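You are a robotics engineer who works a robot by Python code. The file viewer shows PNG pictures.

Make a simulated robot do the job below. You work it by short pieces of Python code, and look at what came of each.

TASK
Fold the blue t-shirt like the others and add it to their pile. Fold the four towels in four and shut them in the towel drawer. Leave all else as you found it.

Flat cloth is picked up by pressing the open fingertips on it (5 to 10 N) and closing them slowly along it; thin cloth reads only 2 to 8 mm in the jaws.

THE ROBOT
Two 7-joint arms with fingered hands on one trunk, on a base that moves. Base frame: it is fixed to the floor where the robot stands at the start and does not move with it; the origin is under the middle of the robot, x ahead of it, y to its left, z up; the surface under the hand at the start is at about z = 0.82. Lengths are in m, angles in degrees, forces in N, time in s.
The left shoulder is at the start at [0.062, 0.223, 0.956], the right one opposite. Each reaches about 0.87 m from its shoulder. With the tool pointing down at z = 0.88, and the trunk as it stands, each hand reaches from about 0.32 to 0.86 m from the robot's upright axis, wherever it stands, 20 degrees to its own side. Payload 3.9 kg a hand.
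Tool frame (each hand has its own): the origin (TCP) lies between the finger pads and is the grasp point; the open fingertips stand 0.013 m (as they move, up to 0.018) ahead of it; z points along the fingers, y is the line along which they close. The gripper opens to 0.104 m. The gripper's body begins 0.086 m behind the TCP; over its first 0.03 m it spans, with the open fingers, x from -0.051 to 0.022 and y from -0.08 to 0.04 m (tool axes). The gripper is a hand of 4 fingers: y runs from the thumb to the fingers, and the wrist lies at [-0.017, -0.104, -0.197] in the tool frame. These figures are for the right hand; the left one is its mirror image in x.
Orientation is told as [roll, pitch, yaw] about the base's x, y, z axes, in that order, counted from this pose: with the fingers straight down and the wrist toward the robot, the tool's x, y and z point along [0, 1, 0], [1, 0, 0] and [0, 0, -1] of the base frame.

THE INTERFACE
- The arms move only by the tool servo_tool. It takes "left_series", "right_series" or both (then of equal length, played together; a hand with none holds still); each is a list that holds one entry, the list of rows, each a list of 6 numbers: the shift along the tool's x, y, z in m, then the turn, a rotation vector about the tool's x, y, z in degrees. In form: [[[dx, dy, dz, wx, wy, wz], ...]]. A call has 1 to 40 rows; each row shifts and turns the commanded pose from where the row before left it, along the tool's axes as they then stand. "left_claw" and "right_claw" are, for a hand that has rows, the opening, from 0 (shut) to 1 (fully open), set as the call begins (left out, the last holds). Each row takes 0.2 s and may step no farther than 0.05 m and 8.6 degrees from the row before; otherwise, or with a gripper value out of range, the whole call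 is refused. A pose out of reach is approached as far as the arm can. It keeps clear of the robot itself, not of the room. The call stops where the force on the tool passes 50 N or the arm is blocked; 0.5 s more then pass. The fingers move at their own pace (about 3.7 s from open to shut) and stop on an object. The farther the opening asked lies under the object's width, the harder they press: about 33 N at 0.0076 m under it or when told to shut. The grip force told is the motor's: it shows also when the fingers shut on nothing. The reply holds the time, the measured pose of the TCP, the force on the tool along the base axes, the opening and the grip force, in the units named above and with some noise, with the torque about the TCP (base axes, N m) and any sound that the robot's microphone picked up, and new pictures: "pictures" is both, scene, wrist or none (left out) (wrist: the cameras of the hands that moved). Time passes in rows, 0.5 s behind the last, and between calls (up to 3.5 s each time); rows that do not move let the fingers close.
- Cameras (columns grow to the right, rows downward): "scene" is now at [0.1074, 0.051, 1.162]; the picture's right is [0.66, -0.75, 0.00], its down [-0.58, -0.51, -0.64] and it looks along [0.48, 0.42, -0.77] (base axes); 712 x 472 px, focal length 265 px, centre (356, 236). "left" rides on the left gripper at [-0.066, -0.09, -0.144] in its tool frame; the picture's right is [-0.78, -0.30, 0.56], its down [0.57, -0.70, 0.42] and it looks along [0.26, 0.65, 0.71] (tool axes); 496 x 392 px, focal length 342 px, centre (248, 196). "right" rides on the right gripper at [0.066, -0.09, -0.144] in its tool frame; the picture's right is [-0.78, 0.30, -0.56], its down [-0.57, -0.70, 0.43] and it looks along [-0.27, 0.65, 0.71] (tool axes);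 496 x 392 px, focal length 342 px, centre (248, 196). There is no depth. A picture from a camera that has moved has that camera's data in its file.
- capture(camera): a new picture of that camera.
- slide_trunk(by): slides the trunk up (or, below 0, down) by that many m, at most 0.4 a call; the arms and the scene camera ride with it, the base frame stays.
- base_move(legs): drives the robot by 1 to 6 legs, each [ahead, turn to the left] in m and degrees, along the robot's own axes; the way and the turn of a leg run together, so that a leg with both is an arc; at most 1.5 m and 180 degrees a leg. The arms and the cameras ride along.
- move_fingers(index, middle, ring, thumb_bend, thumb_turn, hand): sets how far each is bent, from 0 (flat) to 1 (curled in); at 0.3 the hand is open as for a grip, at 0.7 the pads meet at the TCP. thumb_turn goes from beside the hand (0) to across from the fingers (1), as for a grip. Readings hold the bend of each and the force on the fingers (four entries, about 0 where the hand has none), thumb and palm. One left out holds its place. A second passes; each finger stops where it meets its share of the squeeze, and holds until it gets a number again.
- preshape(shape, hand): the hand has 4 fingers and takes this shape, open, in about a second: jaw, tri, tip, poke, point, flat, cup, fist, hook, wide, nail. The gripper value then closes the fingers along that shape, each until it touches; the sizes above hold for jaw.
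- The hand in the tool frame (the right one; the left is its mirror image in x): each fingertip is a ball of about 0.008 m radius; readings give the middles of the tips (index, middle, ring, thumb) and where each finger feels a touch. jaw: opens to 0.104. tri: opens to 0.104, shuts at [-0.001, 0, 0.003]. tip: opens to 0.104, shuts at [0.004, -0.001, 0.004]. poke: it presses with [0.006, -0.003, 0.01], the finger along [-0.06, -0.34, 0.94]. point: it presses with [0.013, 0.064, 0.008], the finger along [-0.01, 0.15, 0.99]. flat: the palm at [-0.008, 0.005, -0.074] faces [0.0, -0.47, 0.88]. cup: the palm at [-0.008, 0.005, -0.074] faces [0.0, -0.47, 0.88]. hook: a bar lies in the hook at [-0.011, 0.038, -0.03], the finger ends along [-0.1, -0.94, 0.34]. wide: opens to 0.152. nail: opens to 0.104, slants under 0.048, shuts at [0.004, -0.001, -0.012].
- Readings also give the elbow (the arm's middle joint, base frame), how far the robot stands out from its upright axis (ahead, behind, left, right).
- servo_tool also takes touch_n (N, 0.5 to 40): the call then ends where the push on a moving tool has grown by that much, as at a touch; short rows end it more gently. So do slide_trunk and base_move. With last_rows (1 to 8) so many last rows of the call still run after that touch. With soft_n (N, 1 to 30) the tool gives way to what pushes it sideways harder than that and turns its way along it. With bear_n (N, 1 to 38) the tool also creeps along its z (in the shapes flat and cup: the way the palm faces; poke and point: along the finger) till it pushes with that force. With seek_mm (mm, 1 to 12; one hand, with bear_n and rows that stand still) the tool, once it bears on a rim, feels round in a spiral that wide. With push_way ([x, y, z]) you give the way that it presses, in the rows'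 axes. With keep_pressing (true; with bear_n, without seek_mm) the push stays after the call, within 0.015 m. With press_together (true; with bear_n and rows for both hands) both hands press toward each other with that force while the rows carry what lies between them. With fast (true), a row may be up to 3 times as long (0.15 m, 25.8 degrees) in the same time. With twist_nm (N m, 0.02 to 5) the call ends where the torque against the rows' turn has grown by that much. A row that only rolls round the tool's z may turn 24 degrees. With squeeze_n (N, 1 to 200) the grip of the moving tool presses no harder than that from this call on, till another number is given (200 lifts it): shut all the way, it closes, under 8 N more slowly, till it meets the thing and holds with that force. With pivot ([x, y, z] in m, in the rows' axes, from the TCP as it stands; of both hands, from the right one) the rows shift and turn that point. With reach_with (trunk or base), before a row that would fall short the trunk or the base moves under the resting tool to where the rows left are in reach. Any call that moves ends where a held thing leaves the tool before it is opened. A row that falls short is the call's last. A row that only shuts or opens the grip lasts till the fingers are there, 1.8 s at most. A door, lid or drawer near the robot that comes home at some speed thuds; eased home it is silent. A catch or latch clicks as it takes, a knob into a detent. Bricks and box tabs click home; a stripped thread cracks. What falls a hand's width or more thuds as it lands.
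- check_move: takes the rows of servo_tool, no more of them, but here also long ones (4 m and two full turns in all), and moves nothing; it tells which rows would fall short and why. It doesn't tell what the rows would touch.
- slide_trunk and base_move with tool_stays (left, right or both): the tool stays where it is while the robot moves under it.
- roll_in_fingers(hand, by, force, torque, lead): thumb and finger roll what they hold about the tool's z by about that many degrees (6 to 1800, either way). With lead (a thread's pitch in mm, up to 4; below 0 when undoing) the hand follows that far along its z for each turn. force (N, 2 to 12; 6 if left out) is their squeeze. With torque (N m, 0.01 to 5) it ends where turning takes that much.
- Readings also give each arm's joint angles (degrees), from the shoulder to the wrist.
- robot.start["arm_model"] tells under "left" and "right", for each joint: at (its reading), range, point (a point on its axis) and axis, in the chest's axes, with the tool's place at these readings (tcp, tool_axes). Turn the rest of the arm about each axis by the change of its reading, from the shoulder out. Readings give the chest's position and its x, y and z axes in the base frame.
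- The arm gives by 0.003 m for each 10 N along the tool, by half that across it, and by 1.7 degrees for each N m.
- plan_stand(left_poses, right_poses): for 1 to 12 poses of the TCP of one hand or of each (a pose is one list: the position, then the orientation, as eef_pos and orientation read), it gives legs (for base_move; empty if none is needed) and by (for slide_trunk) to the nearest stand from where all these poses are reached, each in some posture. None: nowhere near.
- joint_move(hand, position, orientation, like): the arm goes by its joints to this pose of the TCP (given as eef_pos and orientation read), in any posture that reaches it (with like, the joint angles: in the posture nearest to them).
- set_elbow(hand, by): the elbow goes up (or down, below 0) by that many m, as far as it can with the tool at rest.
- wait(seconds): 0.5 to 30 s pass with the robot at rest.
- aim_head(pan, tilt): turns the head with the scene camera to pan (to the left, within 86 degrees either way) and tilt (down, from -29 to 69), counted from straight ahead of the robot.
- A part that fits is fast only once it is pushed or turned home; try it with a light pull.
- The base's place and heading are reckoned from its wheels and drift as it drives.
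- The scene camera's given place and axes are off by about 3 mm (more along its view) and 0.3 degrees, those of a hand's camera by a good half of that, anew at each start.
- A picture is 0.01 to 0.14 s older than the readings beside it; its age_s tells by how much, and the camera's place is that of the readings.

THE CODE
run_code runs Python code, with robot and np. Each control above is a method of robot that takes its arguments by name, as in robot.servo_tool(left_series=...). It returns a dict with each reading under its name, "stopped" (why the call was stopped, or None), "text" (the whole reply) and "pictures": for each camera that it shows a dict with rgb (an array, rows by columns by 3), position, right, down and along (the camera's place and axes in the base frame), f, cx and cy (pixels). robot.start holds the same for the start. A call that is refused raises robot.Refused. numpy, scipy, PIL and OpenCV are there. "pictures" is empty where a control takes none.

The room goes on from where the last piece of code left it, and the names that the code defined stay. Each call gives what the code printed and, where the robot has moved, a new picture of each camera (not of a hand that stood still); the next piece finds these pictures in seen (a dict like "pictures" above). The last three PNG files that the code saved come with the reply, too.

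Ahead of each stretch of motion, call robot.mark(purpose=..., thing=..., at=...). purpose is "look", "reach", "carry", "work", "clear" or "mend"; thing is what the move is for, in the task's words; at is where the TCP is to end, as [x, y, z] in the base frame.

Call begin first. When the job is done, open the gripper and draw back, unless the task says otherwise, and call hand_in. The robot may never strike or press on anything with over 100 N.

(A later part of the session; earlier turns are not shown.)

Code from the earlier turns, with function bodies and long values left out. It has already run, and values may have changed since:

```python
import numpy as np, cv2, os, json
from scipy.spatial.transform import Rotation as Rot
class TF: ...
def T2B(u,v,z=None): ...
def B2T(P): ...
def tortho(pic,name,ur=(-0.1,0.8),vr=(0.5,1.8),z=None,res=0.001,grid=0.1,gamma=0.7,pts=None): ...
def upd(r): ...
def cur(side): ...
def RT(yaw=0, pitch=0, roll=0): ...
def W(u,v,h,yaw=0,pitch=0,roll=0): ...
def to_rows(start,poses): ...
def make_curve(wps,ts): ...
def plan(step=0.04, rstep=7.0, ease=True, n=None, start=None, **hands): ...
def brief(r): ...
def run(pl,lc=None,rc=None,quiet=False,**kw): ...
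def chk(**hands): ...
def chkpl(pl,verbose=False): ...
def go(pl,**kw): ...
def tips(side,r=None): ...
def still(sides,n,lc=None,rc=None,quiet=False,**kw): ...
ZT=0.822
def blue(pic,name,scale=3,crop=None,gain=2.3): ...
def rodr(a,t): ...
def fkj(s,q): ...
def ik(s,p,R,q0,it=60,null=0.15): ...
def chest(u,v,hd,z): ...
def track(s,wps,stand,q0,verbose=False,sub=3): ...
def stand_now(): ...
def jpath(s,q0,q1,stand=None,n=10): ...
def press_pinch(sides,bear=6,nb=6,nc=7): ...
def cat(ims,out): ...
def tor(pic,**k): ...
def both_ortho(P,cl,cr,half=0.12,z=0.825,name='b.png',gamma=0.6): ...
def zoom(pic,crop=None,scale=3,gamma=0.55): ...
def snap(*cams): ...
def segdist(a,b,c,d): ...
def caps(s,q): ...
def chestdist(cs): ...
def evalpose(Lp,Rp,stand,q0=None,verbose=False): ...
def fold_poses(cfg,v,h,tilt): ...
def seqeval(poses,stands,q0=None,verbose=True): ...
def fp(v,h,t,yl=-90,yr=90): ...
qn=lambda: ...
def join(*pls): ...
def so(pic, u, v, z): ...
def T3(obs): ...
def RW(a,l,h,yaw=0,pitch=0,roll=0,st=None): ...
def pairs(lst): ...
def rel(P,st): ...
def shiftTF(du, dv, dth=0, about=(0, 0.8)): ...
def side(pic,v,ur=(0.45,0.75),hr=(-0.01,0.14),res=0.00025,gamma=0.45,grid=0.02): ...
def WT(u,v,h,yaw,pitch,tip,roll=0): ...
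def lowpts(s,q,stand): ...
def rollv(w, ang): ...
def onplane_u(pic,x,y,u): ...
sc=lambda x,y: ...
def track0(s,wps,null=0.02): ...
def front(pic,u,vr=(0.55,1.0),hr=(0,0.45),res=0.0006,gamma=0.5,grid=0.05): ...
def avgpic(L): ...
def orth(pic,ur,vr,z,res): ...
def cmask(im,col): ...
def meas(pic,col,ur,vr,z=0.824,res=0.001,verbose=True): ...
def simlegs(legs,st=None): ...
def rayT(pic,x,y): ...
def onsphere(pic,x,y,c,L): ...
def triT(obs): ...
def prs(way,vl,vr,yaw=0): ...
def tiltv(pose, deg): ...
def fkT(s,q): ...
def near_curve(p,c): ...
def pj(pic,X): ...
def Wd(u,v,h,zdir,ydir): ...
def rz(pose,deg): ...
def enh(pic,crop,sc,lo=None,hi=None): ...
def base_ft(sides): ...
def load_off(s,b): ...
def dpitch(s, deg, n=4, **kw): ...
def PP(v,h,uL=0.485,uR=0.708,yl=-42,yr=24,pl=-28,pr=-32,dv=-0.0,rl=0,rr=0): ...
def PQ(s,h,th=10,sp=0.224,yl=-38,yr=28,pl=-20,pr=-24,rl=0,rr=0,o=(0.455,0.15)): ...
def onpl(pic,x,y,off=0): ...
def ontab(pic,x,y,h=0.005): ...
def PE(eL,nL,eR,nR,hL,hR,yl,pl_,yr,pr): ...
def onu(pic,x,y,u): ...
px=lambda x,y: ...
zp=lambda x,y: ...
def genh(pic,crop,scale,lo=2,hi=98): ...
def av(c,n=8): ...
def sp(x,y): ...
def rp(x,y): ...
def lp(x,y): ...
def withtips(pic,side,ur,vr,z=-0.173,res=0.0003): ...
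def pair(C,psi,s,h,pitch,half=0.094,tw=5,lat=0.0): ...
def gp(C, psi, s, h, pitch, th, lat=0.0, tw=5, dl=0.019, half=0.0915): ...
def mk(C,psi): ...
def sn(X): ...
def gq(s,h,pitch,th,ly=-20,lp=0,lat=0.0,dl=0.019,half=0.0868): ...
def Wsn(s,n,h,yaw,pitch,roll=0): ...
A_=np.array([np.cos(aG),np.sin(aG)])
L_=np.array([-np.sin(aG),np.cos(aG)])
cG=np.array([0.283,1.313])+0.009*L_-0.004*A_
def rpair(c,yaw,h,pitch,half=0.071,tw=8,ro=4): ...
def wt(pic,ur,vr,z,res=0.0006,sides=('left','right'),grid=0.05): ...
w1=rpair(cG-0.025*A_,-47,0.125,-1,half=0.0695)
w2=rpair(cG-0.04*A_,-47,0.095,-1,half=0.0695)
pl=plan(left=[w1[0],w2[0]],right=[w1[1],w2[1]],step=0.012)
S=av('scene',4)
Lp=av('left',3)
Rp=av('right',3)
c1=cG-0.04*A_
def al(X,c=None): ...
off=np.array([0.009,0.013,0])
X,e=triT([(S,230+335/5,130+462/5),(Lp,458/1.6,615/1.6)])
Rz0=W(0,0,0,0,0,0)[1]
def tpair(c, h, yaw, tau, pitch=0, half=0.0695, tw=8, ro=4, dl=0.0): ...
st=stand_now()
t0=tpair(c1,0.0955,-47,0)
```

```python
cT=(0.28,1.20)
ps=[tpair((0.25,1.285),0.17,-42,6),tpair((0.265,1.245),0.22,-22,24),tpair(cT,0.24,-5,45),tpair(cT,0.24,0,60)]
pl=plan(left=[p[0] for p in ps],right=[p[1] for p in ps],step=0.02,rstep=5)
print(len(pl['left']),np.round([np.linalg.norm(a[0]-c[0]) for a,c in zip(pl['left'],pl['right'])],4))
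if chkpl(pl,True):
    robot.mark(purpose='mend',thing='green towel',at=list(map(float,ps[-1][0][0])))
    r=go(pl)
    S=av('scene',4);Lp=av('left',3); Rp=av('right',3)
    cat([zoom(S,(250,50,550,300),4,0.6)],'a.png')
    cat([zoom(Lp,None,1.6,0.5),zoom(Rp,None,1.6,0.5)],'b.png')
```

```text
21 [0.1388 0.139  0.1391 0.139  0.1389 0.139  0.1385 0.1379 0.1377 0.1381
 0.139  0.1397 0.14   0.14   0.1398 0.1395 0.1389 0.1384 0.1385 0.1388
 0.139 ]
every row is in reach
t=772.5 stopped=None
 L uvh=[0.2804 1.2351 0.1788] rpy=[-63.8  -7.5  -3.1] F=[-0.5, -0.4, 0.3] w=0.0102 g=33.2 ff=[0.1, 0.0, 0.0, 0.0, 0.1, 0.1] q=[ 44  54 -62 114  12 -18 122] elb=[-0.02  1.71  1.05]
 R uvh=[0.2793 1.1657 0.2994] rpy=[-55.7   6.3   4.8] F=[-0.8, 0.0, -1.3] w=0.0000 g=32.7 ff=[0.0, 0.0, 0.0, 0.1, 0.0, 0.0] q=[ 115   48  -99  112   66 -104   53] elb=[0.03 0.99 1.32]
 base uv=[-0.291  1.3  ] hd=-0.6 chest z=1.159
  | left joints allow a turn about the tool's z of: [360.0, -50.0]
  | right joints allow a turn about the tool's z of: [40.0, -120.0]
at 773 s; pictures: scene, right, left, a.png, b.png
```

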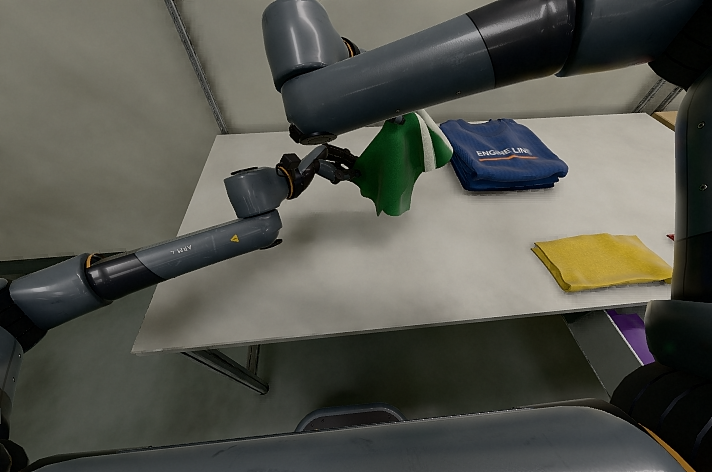

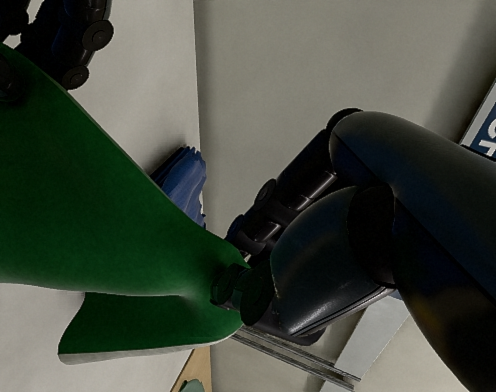

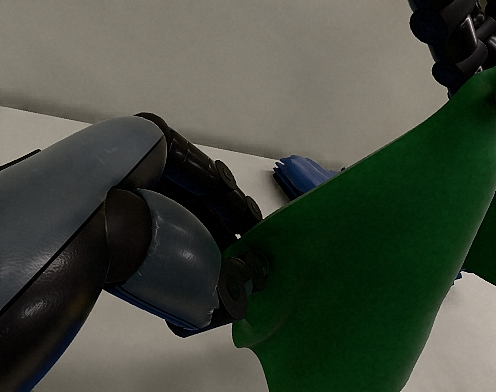

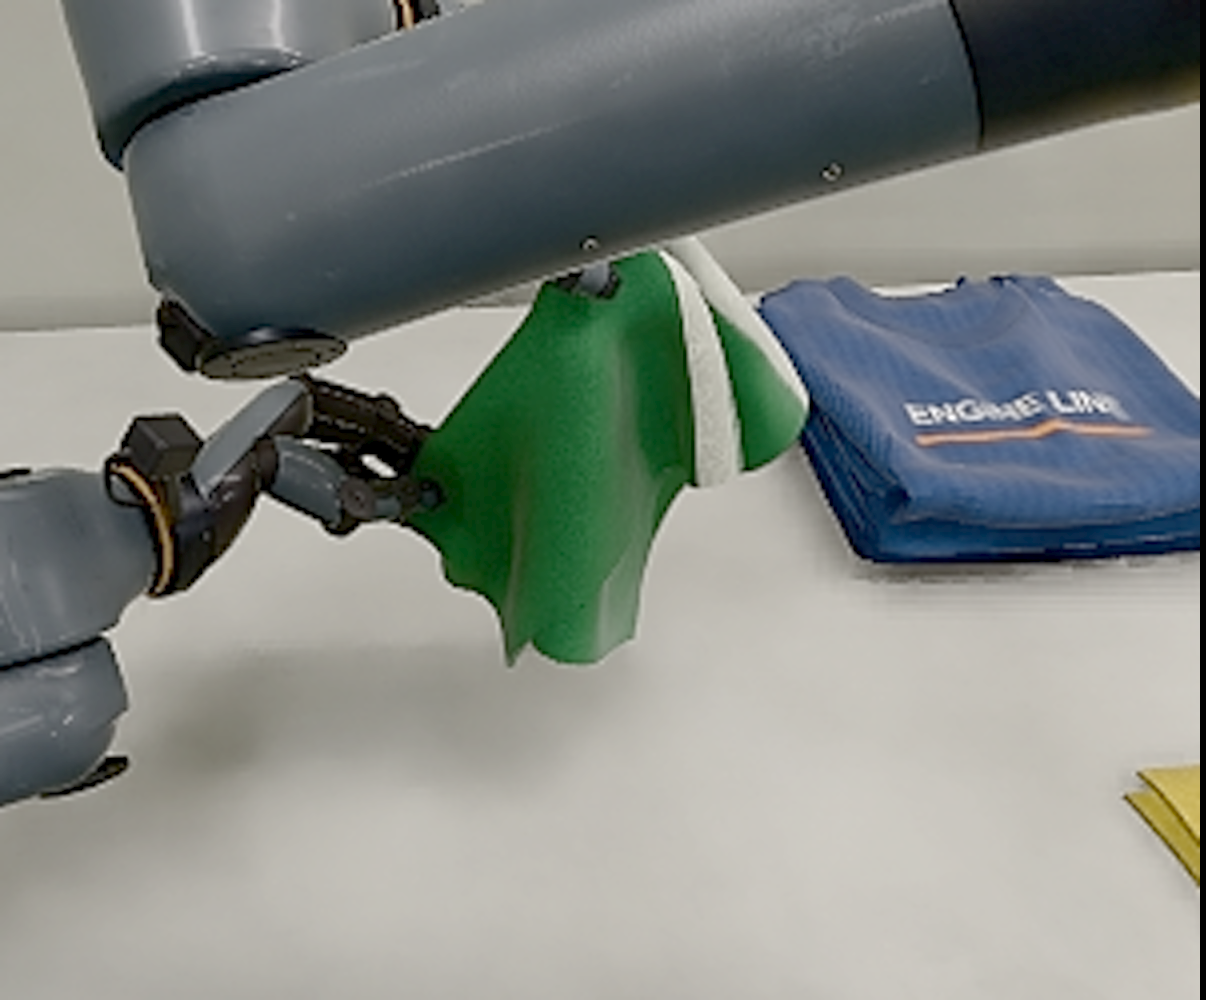

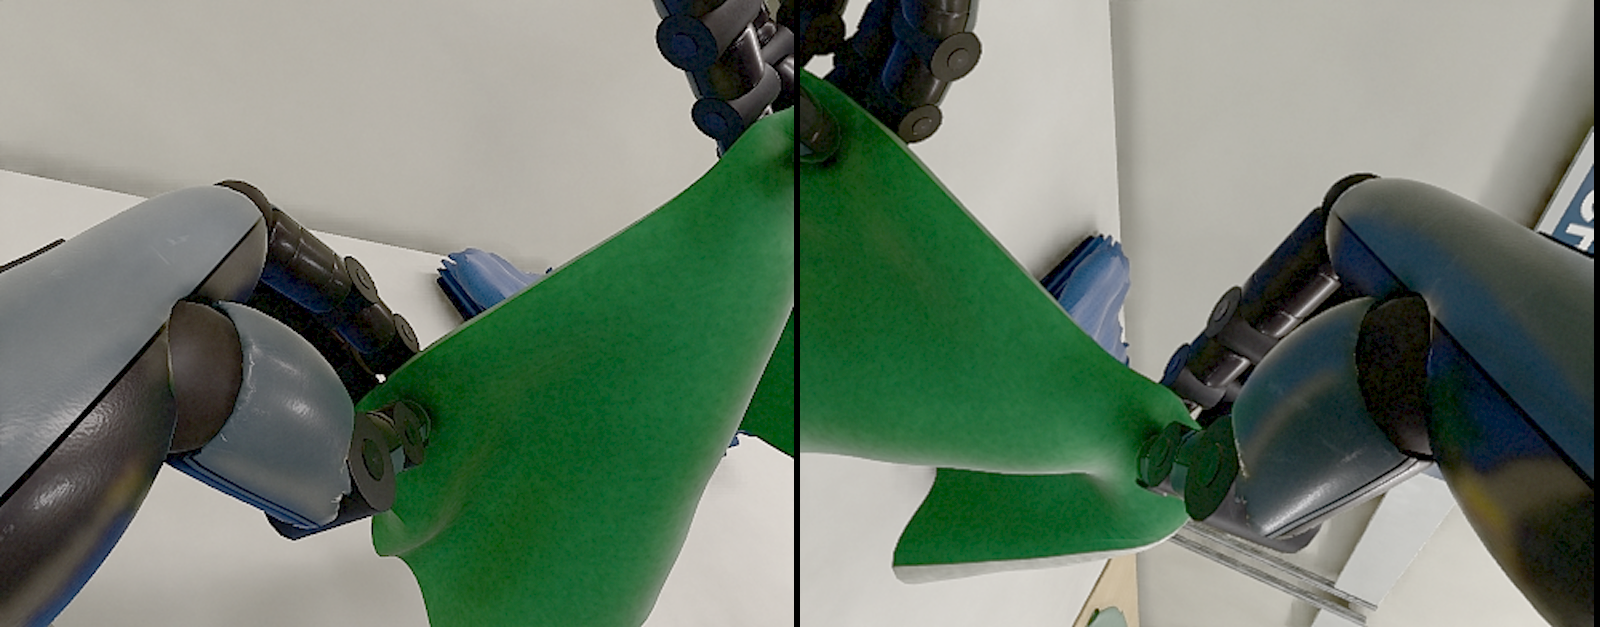

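```python
Ld=tpair(cT,0.24,0,60,dl=0.016)[0]
L0=cur('left')
pl={'left':[L0]*4+plan(left=[Ld],n=4,ease=False)['left']}
r=go(pl,lc=0.38)
S=av('scene',4);Lp=av('left',3); Rp=av('right',3)
cat([zoom(S,(300,80,480,240),6,0.6)],'a.png')
cat([zoom(Lp,None,1.6,0.5),zoom(Rp,None,1.6,0.5)],'b.png')
```

```text
t=776.5 stopped=None
 L uvh=[0.2802 1.221  0.1718] rpy=[-63.8  -7.6  -3.1] F=[-0.5, -0.3, 0.3] w=0.0393 g=0.1 ff=[0.0, 0.0, 0.1, 0.0, 0.1, 0.0] q=[ 44  51 -62 113  10 -20 122] elb=[-0.02  1.7   1.04]
 R uvh=[0.2792 1.1652 0.2995] rpy=[-55.6   6.2   4.8] F=[-1.0, -0.4, -1.3] w=0.0000 g=32.7 ff=[0.1, 0.1, 0.1, 0.0, 0.0, 0.0] q=[ 115   48  -99  112   66 -104   53] elb=[0.03 0.99 1.32]
 base uv=[-0.291  1.3  ] hd=-0.6 chest z=1.159
  | left joints allow a turn about the tool's z of: [360.0, -50.0]
at 777 s; pictures: scene, left, a.png, b.png
```

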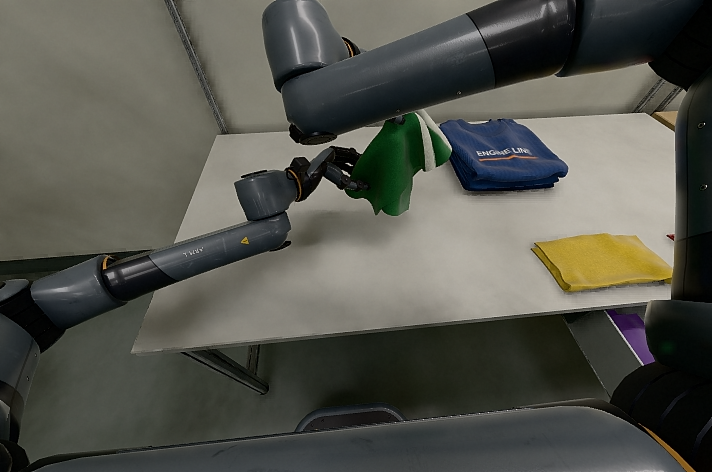

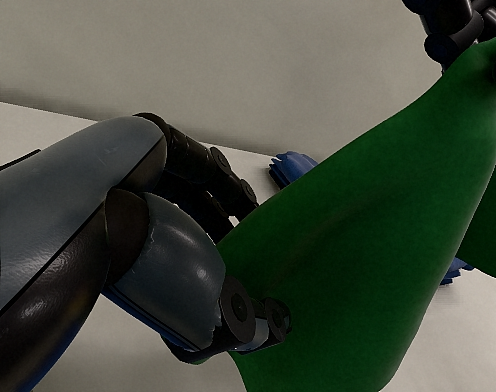

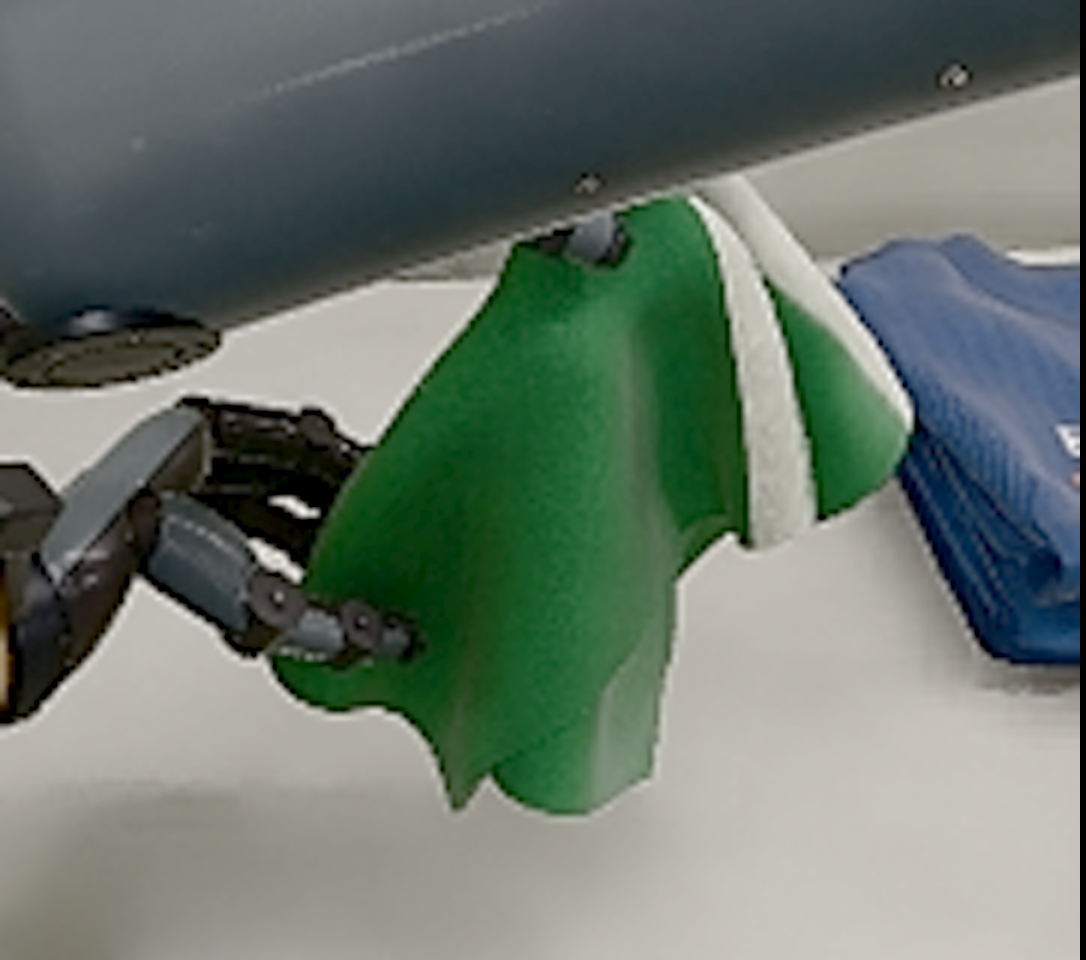

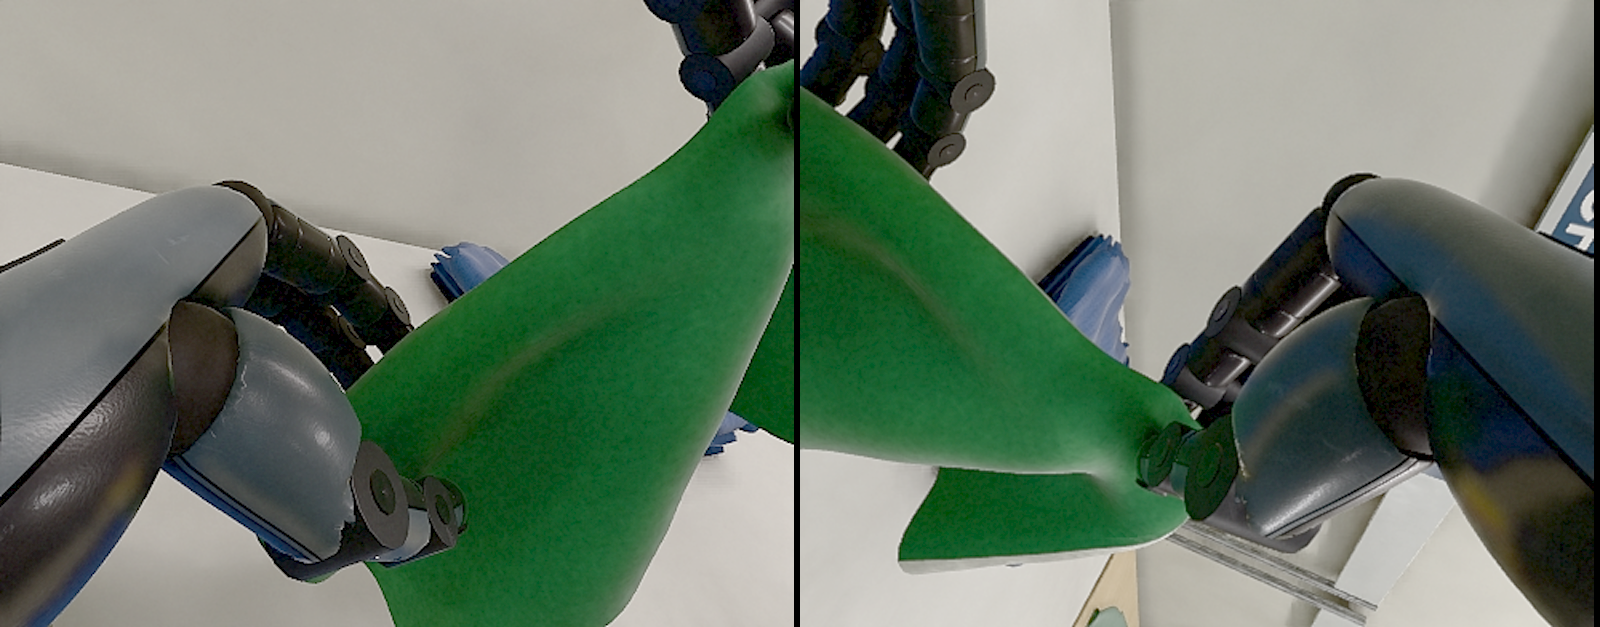

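```python
def swingL(Lpose,deg,extra_roll=0):
    # turn the left hand about the right pinch, about the pair's closing axis (base direction of +u)
    ax=T2B(1,0,0)-T2B(0,0,0); ax=ax/np.linalg.norm(ax)
    Rm=Rot.from_rotvec(-np.radians(deg)*ax).as_matrix(); Rm2=Rot.from_rotvec(-np.radians(deg+extra_roll)*ax).as_matrix()
    piv=cur('right')[0]
    return (piv+Rm@(Lpose[0]-piv),Rm2@Lpose[1])
Lbase=cur('left')
Lq=swingL(Lbase,20,-8)
print(np.round(B2T(Lq[0])-[0,0,ZT],3))
pl=plan(left=[swingL(Lbase,10,-4),Lq],step=0.01)
if chkpl(pl,True):
    r=go(pl)
    S=av('scene',4);Lp=av('left',3); Rp=av('right',3)
    cat([zoom(S,(300,80,480,240),6,0.6)],'a.png')
    cat([zoom(Lp,None,1.6,0.5),zoom(Rp,None,1.6,0.5)],'b.png')
```

```text
[0.28  1.174 0.16 ]
every row is in reach
t=778.4 stopped=None
 L uvh=[0.2804 1.1737 0.16  ] rpy=[-75.7  -7.8  -1.7] F=[-0.4, -0.3, 0.6] w=0.0393 g=0.2 ff=[0.0, 0.0, 0.1, 0.1, 0.0, 0.0] q=[ 33  34 -54 103   1 -13 120] elb=[-0.04  1.64  0.96]
 R uvh=[0.2792 1.1653 0.2995] rpy=[-55.6   6.2   4.8] F=[-1.0, -0.4, -1.1] w=0.0000 g=32.2 ff=[0.0, 0.1, 0.0, 0.0, 0.0, 0.0] q=[ 115   48  -99  112   66 -104   53] elb=[0.03 0.99 1.32]
 base uv=[-0.291  1.3  ] hd=-0.6 chest z=1.159
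  | left joints allow a turn about the tool's z of: [360.0, -70.0]
at 779 s; pictures: scene, left, a.png, b.png
```

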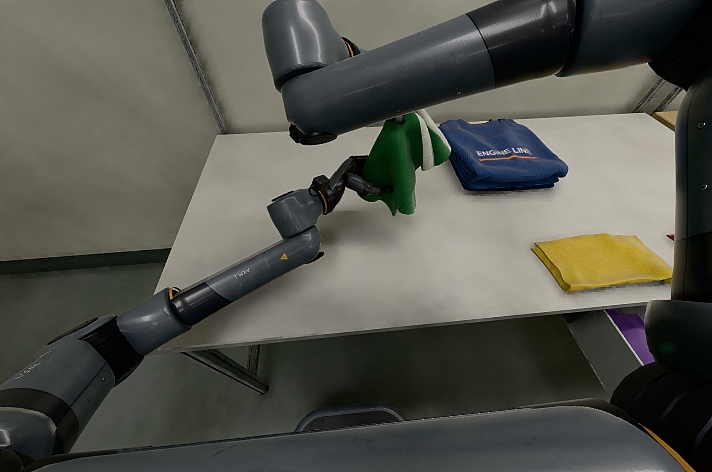

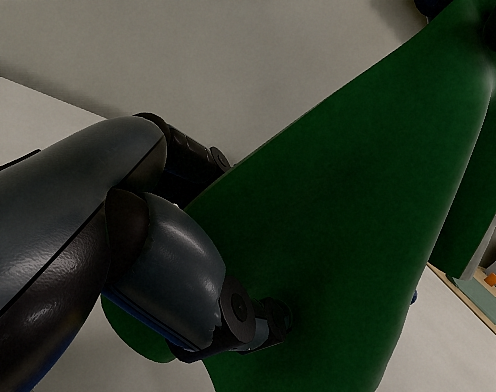

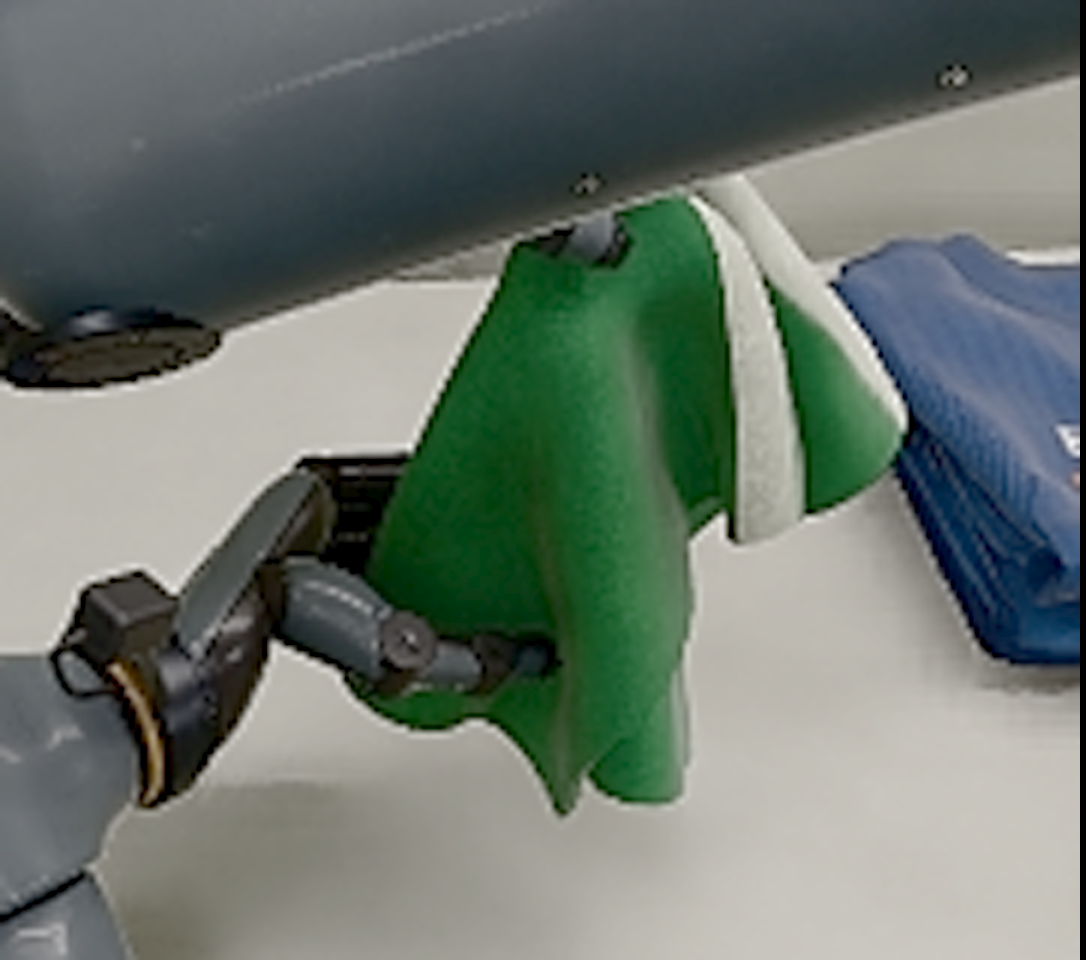

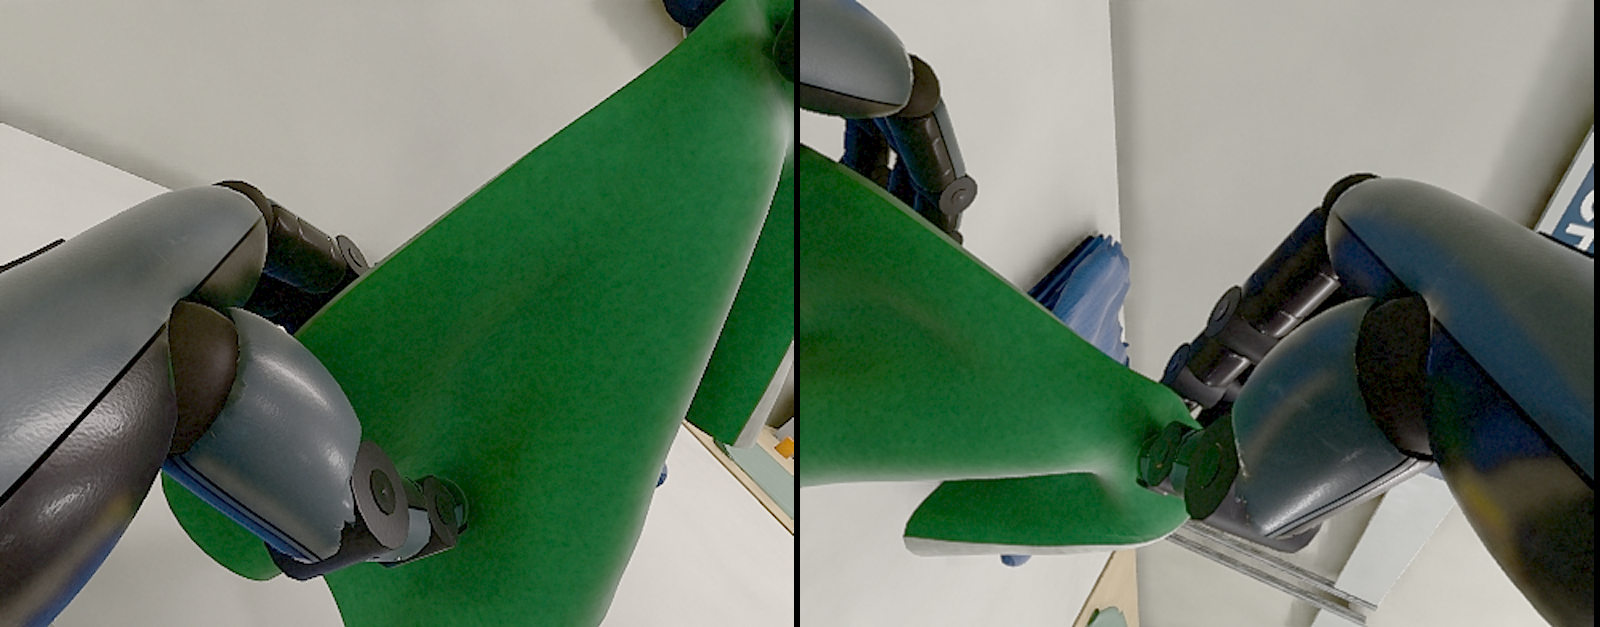

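```python
st=stand_now()
Rh=W(0.27,1.19,0.50,8,0,-40)
for yaw,pit in [(0,0),(-15,0),(15,0),(0,-20),(0,20)]:
    print(yaw,pit)
    ps=[(W(0.27,1.33,0.22,yaw,pit,-90),W(0.275,1.18,0.40,6,3,-48)),(W(0.22,1.30,0.24,yaw,pit,-125),Rh),(W(0.22,1.23,0.31,yaw,pit,-125),Rh)]
    res=seqeval(ps,[st]*3,q0=qn())
    cp,cR=chest(*st)
    cs=caps('left',np.radians(res[-1]['q']['left']));print('   elbow',np.round(B2T(cp+cR@cs[0][1]),2),'wrist',np.round(B2T(cp+cR@cs[1][1]),2))
```

```text
0 0
(np.float64(-0.29186770265796896), np.float64(1.2978446551787304), np.float64(-0.5527571029142377), np.float64(1.1591)) err 0.000 mg 16 chest 0.069 arms 0.176 {'left': [21, 59, -40, 121, 45, -2, 103], 'right': [129, 51, -99, 108, 79, -99, 49]}
(np.float64(-0.29186770265796896), np.float64(1.2978446551787304), np.float64(-0.5527571029142377), np.float64(1.1591)) err 0.000 mg 16 chest 0.068 arms 0.224 {'left': [8, 37, -40, 120, 46, 19, 99], 'right': [135, 53, -93, 98, 85, -99, 41]}
(np.float64(-0.29186770265796896), np.float64(1.2978446551787304), np.float64(-0.5527571029142377), np.float64(1.1591)) err 0.000 mg 16 chest 0.026 arms 0.138 {'left': [7, 13, -34, 123, 44, -4, 87], 'right': [135, 53, -93, 98, 85, -99, 41]}
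   elbow [-0.16  1.57  0.88] wrist [0.12 1.38 1.  ]
-15 0
(np.float64(-0.29186770265796896), np.float64(1.2978446551787304), np.float64(-0.5527571029142377), np.float64(1.1591)) err 0.000 mg 16 chest 0.069 arms 0.176 {'left': [56, 72, -79, 110, 42, 28, 121], 'right': [129, 51, -99, 108, 79, -99, 49]}
(np.float64(-0.29186770265796896), np.float64(1.2978446551787304), np.float64(-0.5527571029142377), np.float64(1.1591)) err 0.000 mg 16 chest 0.068 arms 0.224 {'left': [37, 58, -68, 116, 61, 42, 108], 'right': [135, 53, -93, 98, 85, -99, 41]}
(np.float64(-0.29186770265796896), np.float64(1.2978446551787304), np.float64(-0.5527571029142377), np.float64(1.1591)) err 0.000 mg 16 chest 0.068 arms 0.138 {'left': [38, 49, -56, 121, 77, 25, 92], 'right': [135, 53, -93, 98, 85, -99, 41]}
   elbow [-0.03  1.7   1.02] wrist [0.16 1.4  1.01]
15 0
(np.float64(-0.29186770265796896), np.float64(1.2978446551787304), np.float64(-0.5527571029142377), np.float64(1.1591)) err 0.000 mg 16 chest 0.063 arms 0.169 {'left': [5, 31, -27, 126, 18, -22, 103], 'right': [129, 51, -99, 108, 79, -99, 49]}
(np.float64(-0.29186770265796896), np.float64(1.2978446551787304), np.float64(-0.5527571029142377), np.float64(1.1591)) err 0.000 mg 16 chest 0.024 arms 0.224 {'left': [-7, 11, -33, 120, 19, 10, 99], 'right': [135, 53, -93, 98, 85, -99, 41]}
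(np.float64(-0.29186770265796896), np.float64(1.2978446551787304), np.float64(-0.5527571029142377), np.float64(1.1591)) err 0.000 mg 16 chest -0.046 arms 0.138 {'left': [-5, -7, -37, 121, 13, -4, 91], 'right': [135, 53, -93, 98, 85, -99, 41]}
   elbow [-0.22  1.47  0.87] wrist [0.08 1.35 1.  ]
0 -20
(np.float64(-0.29186770265796896), np.float64(1.2978446551787304), np.float64(-0.5527571029142377), np.float64(1.1591)) err 0.000 mg 16 chest 0.069 arms 0.175 {'left': [19, 52, -41, 112, 25, 14, 101], 'right': [129, 51, -99, 108, 79, -99, 49]}
(np.float64(-0.29186770265796896), np.float64(1.2978446551787304), np.float64(-0.5527571029142377), np.float64(1.1591)) err 0.000 mg 16 chest 0.068 arms 0.223 {'left': [18, 38, -48, 105, 32, 42, 102], 'right': [135, 53, -93, 98, 85, -99, 41]}
(np.float64(-0.29186770265796896), np.float64(1.2978446551787304), np.float64(-0.5527571029142377), np.float64(1.1591)) err 0.000 mg 16 chest 0.055 arms 0.137 {'left': [22, 28, -45, 110, 36, 26, 94], 'right': [135, 53, -93, 98, 85, -99, 41]}
   elbow [-0.08  1.63  0.92] wrist [0.17 1.39 0.97]
0 20
(np.float64(-0.29186770265796896), np.float64(1.2978446551787304), np.float64(-0.5527571029142377), np.float64(1.1591)) err 0.000 mg 16 chest 0.069 arms 0.170 {'left': [24, 61, -35, 126, 62, -18, 108], 'right': [129, 51, -99, 108, 79, -99, 49]}
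(np.float64(-0.29186770265796896), np.float64(1.2978446551787304), np.float64(-0.5527571029142377), np.float64(1.1591)) err 0.000 mg 14 chest 0.041 arms 0.224 {'left': [-5, 19, -30, 130, 35, -12, 110], 'right': [135, 53, -93, 98, 85, -99, 41]}
(np.float64(-0.29186770265796896), np.float64(1.2978446551787304), np.float64(-0.5527571029142377), np.float64(1.1591)) err 0.000 mg 15 chest -0.019 arms 0.138 {'left': [-1, -2, -34, 129, 17, -28, 112], 'right': [135, 53, -93, 98, 85, -99, 41]}
   elbow [-0.2   1.49  0.87] wrist [0.08 1.38 1.05]
at 779 s; pictures: none, as the robot has not moved
```

```python
Rc=cur('right')
Ls=[W(0.278,1.25,0.175,-3,-7,-78),W(0.265,1.32,0.21,-6,-5,-92),W(0.24,1.345,0.245,-8,-3,-115)]
Rs=[Rc,W(0.276,1.175,0.36,6,4,-51),W(0.27,1.19,0.48,8,0,-45)]
pl=plan(left=Ls,right=Rs,step=0.025,rstep=6)
if chkpl(pl,True):
    robot.mark(purpose='mend',thing='green towel',at=list(map(float,W(0.22,1.23,0.29)[0])))
    r=go(pl,lc=0.55)
    S=av('scene',6);Lp=av('left',4); Rp=av('right',4)
    cat([zoom(S,(280,0,500,180),5,0.6)],'a.png')
    cat([zoom(Lp,None,1.6,0.5),zoom(Rp,None,1.6,0.5)],'b.png')
```

```text
every row is in reach
t=781.9 stopped=None
 L uvh=[0.2394 1.3452 0.2449] rpy=[-115.2   -3.3   -7.9] F=[-0.3, -0.9, 0.5] w=0.0558 g=0.0 ff=[0.1, 0.0, 0.1, 0.1, 0.1, 0.0] q=[ 14  49 -39 111  20  27 132] elb=[-0.13  1.72  0.97]
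 R uvh=[0.2704 1.1907 0.4809] rpy=[-45.4   0.    8. ] F=[-0.5, -0.6, -1.0] w=0.0000 g=33.1 ff=[0.0, 0.1, 0.0, 0.0, 0.0, 0.0] q=[ 130   52  -90  101   78 -103   41] elb=[-0.01  1.    1.39]
 base uv=[-0.291  1.3  ] hd=-0.6 chest z=1.159
  | left joints allow a turn about the tool's z of: [130.0, -40.0]
  | right joints allow a turn about the tool's z of: [80.0, -90.0]
at 782 s; pictures: scene, right, left, a.png, b.png
```

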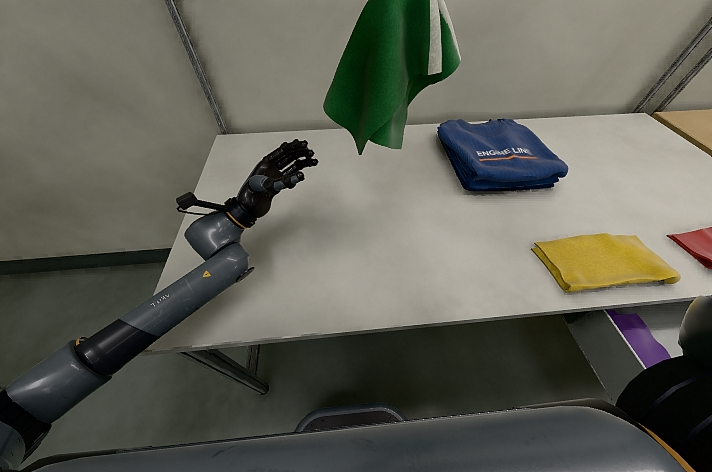

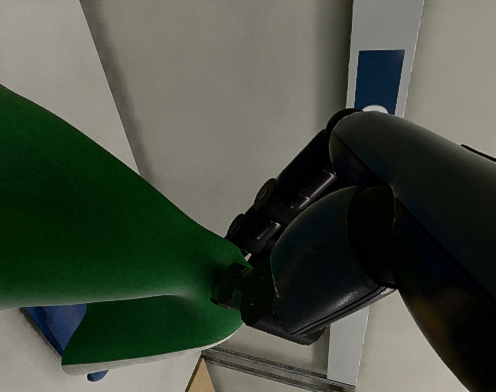

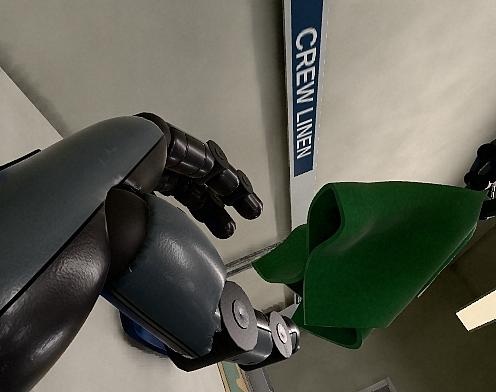

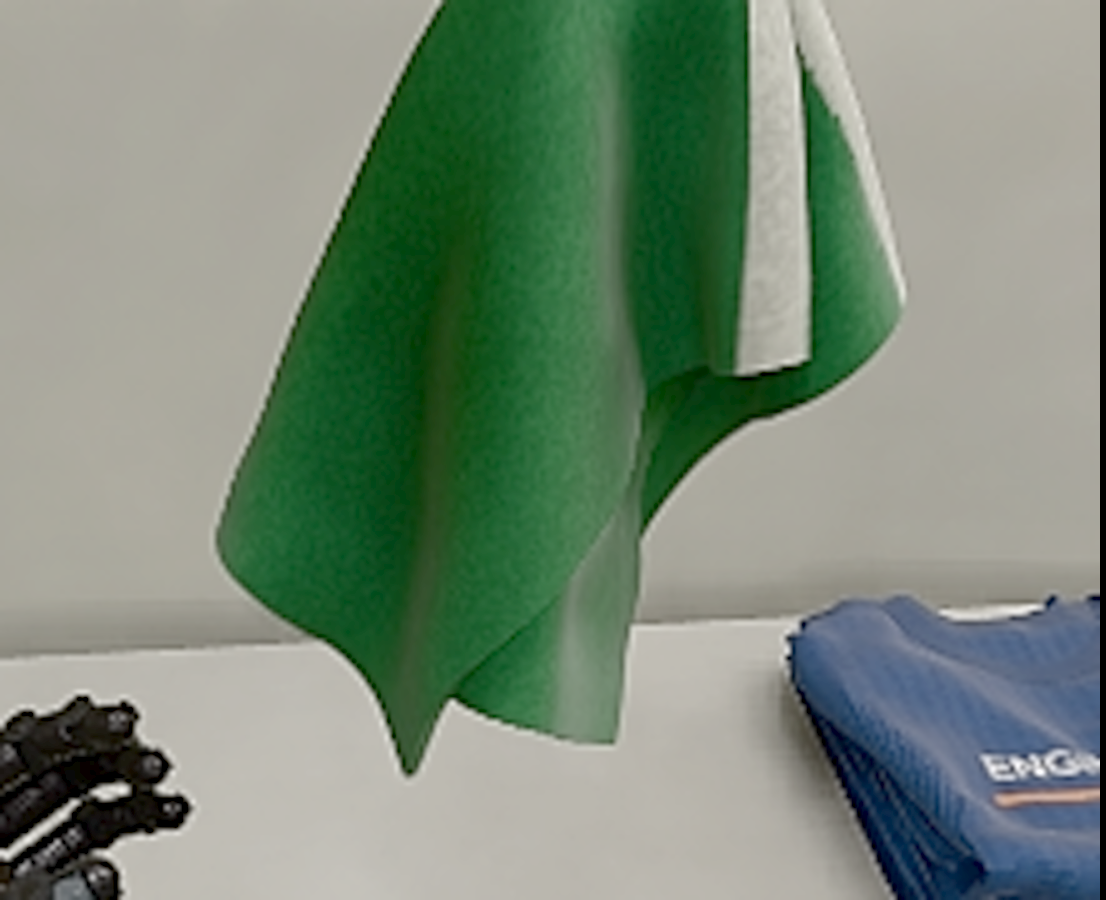

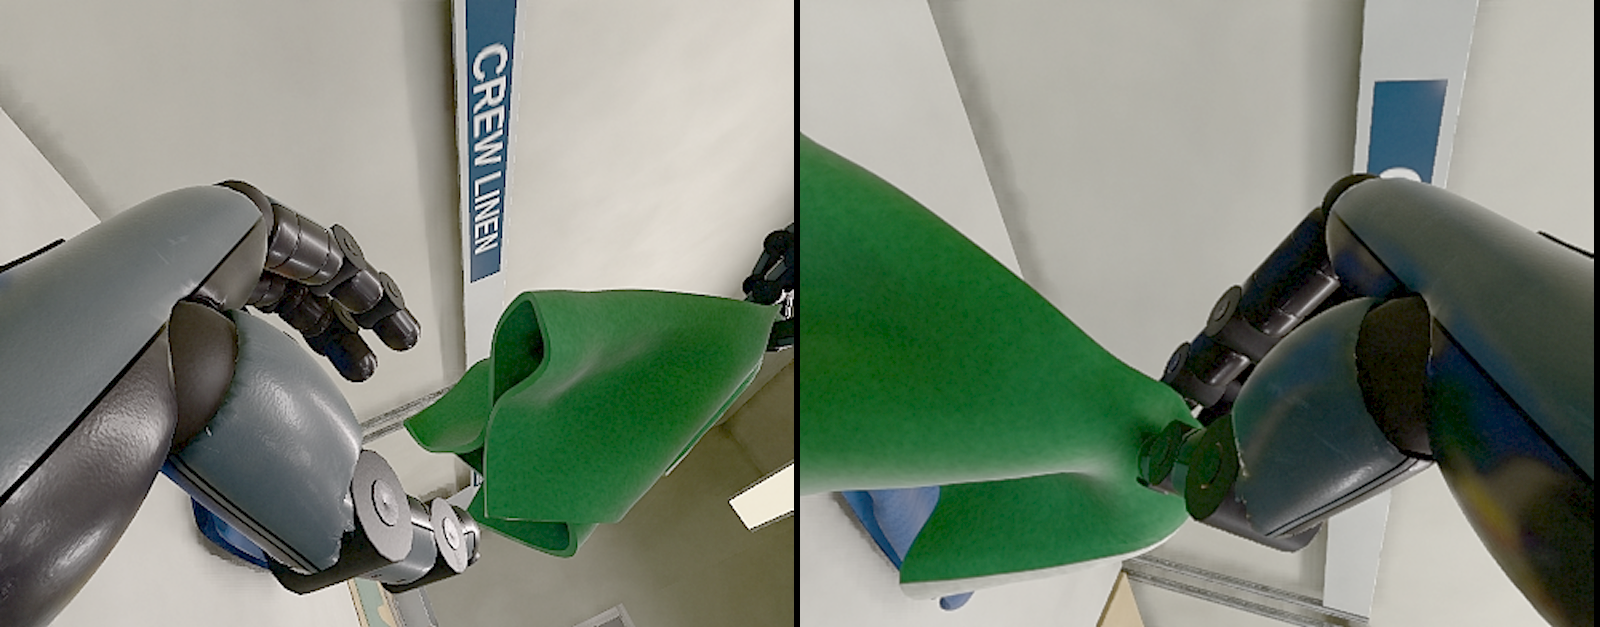

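```python
Cn,e=triT([(S,362,155.2),(Lp,303.7,324.4)]);print('corner',Cn,e)
def curve_match(picA,ptsA,picB,polyB):
    # for each point in A: the point on polyline B whose ray passes nearest
    polyB=np.array(polyB,float);out=[]
    dense=np.concatenate([np.linspace(polyB[i],polyB[i+1],25) for i in range(len(polyB)-1)])
    for (x,y) in ptsA:
        best=min(((triT([(picA,x,y),(picB,q[0],q[1])])) for q in dense),key=lambda t:abs(t[1][0]-e[0]) if False else t[1][0])
        out.append(best[0])
    return np.array(out)
sS=lambda L:[(280+x/5,y/5) for x,y in L]; sL=lambda L:[(x/1.6,y/1.6) for x,y in L]
shortE=curve_match(Lp,sL([(486,490),(487,455),(492,420),(505,398),(530,380),(542,350)]),S,sS([(410,776),(390,725),(370,680),(340,650),(290,620),(240,580),(217,545)]))
longE=curve_match(Lp,sL([(520,520),(560,521),(600,522),(618,521)]),S,sS([(410,776),(450,698),(490,655),(540,615),(590,550),(630,470)]))
print('short edge',shortE,np.linalg.norm(shortE-Cn,axis=1).round(3));print('long edge',longE,np.linalg.norm(longE-Cn,axis=1).round(3))
innerC,e2=triT([(S,280+617/5,742/5),(Lp,467/1.6,510/1.6)]);print('inner corner',innerC,e2)
im=zoom(Lp,(230,160,430,370),5,0.45)
cat([im],'a.png')
```

```text
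corner [0.2205 1.2421 0.2678] [0.0002, 0.0002]
short edge [[0.2316 1.2453 0.2733]
 [0.2452 1.2498 0.2806]
 [0.2572 1.2582 0.2893]
 [0.2607 1.2696 0.2976]
 [0.2589 1.2827 0.3086]
 [0.2648 1.2945 0.3166]] [0.013 0.029 0.045 0.057 0.069 0.084]
long edge [[0.2143 1.2386 0.2823]
 [0.2072 1.234  0.2999]
 [0.2004 1.2248 0.3191]
 [0.1983 1.2154 0.3299]] [0.016 0.036 0.058 0.071]
inner corner [0.2416 1.1655 0.2655] [0.0026, 0.0026]
at 782 s; pictures: a.png
```

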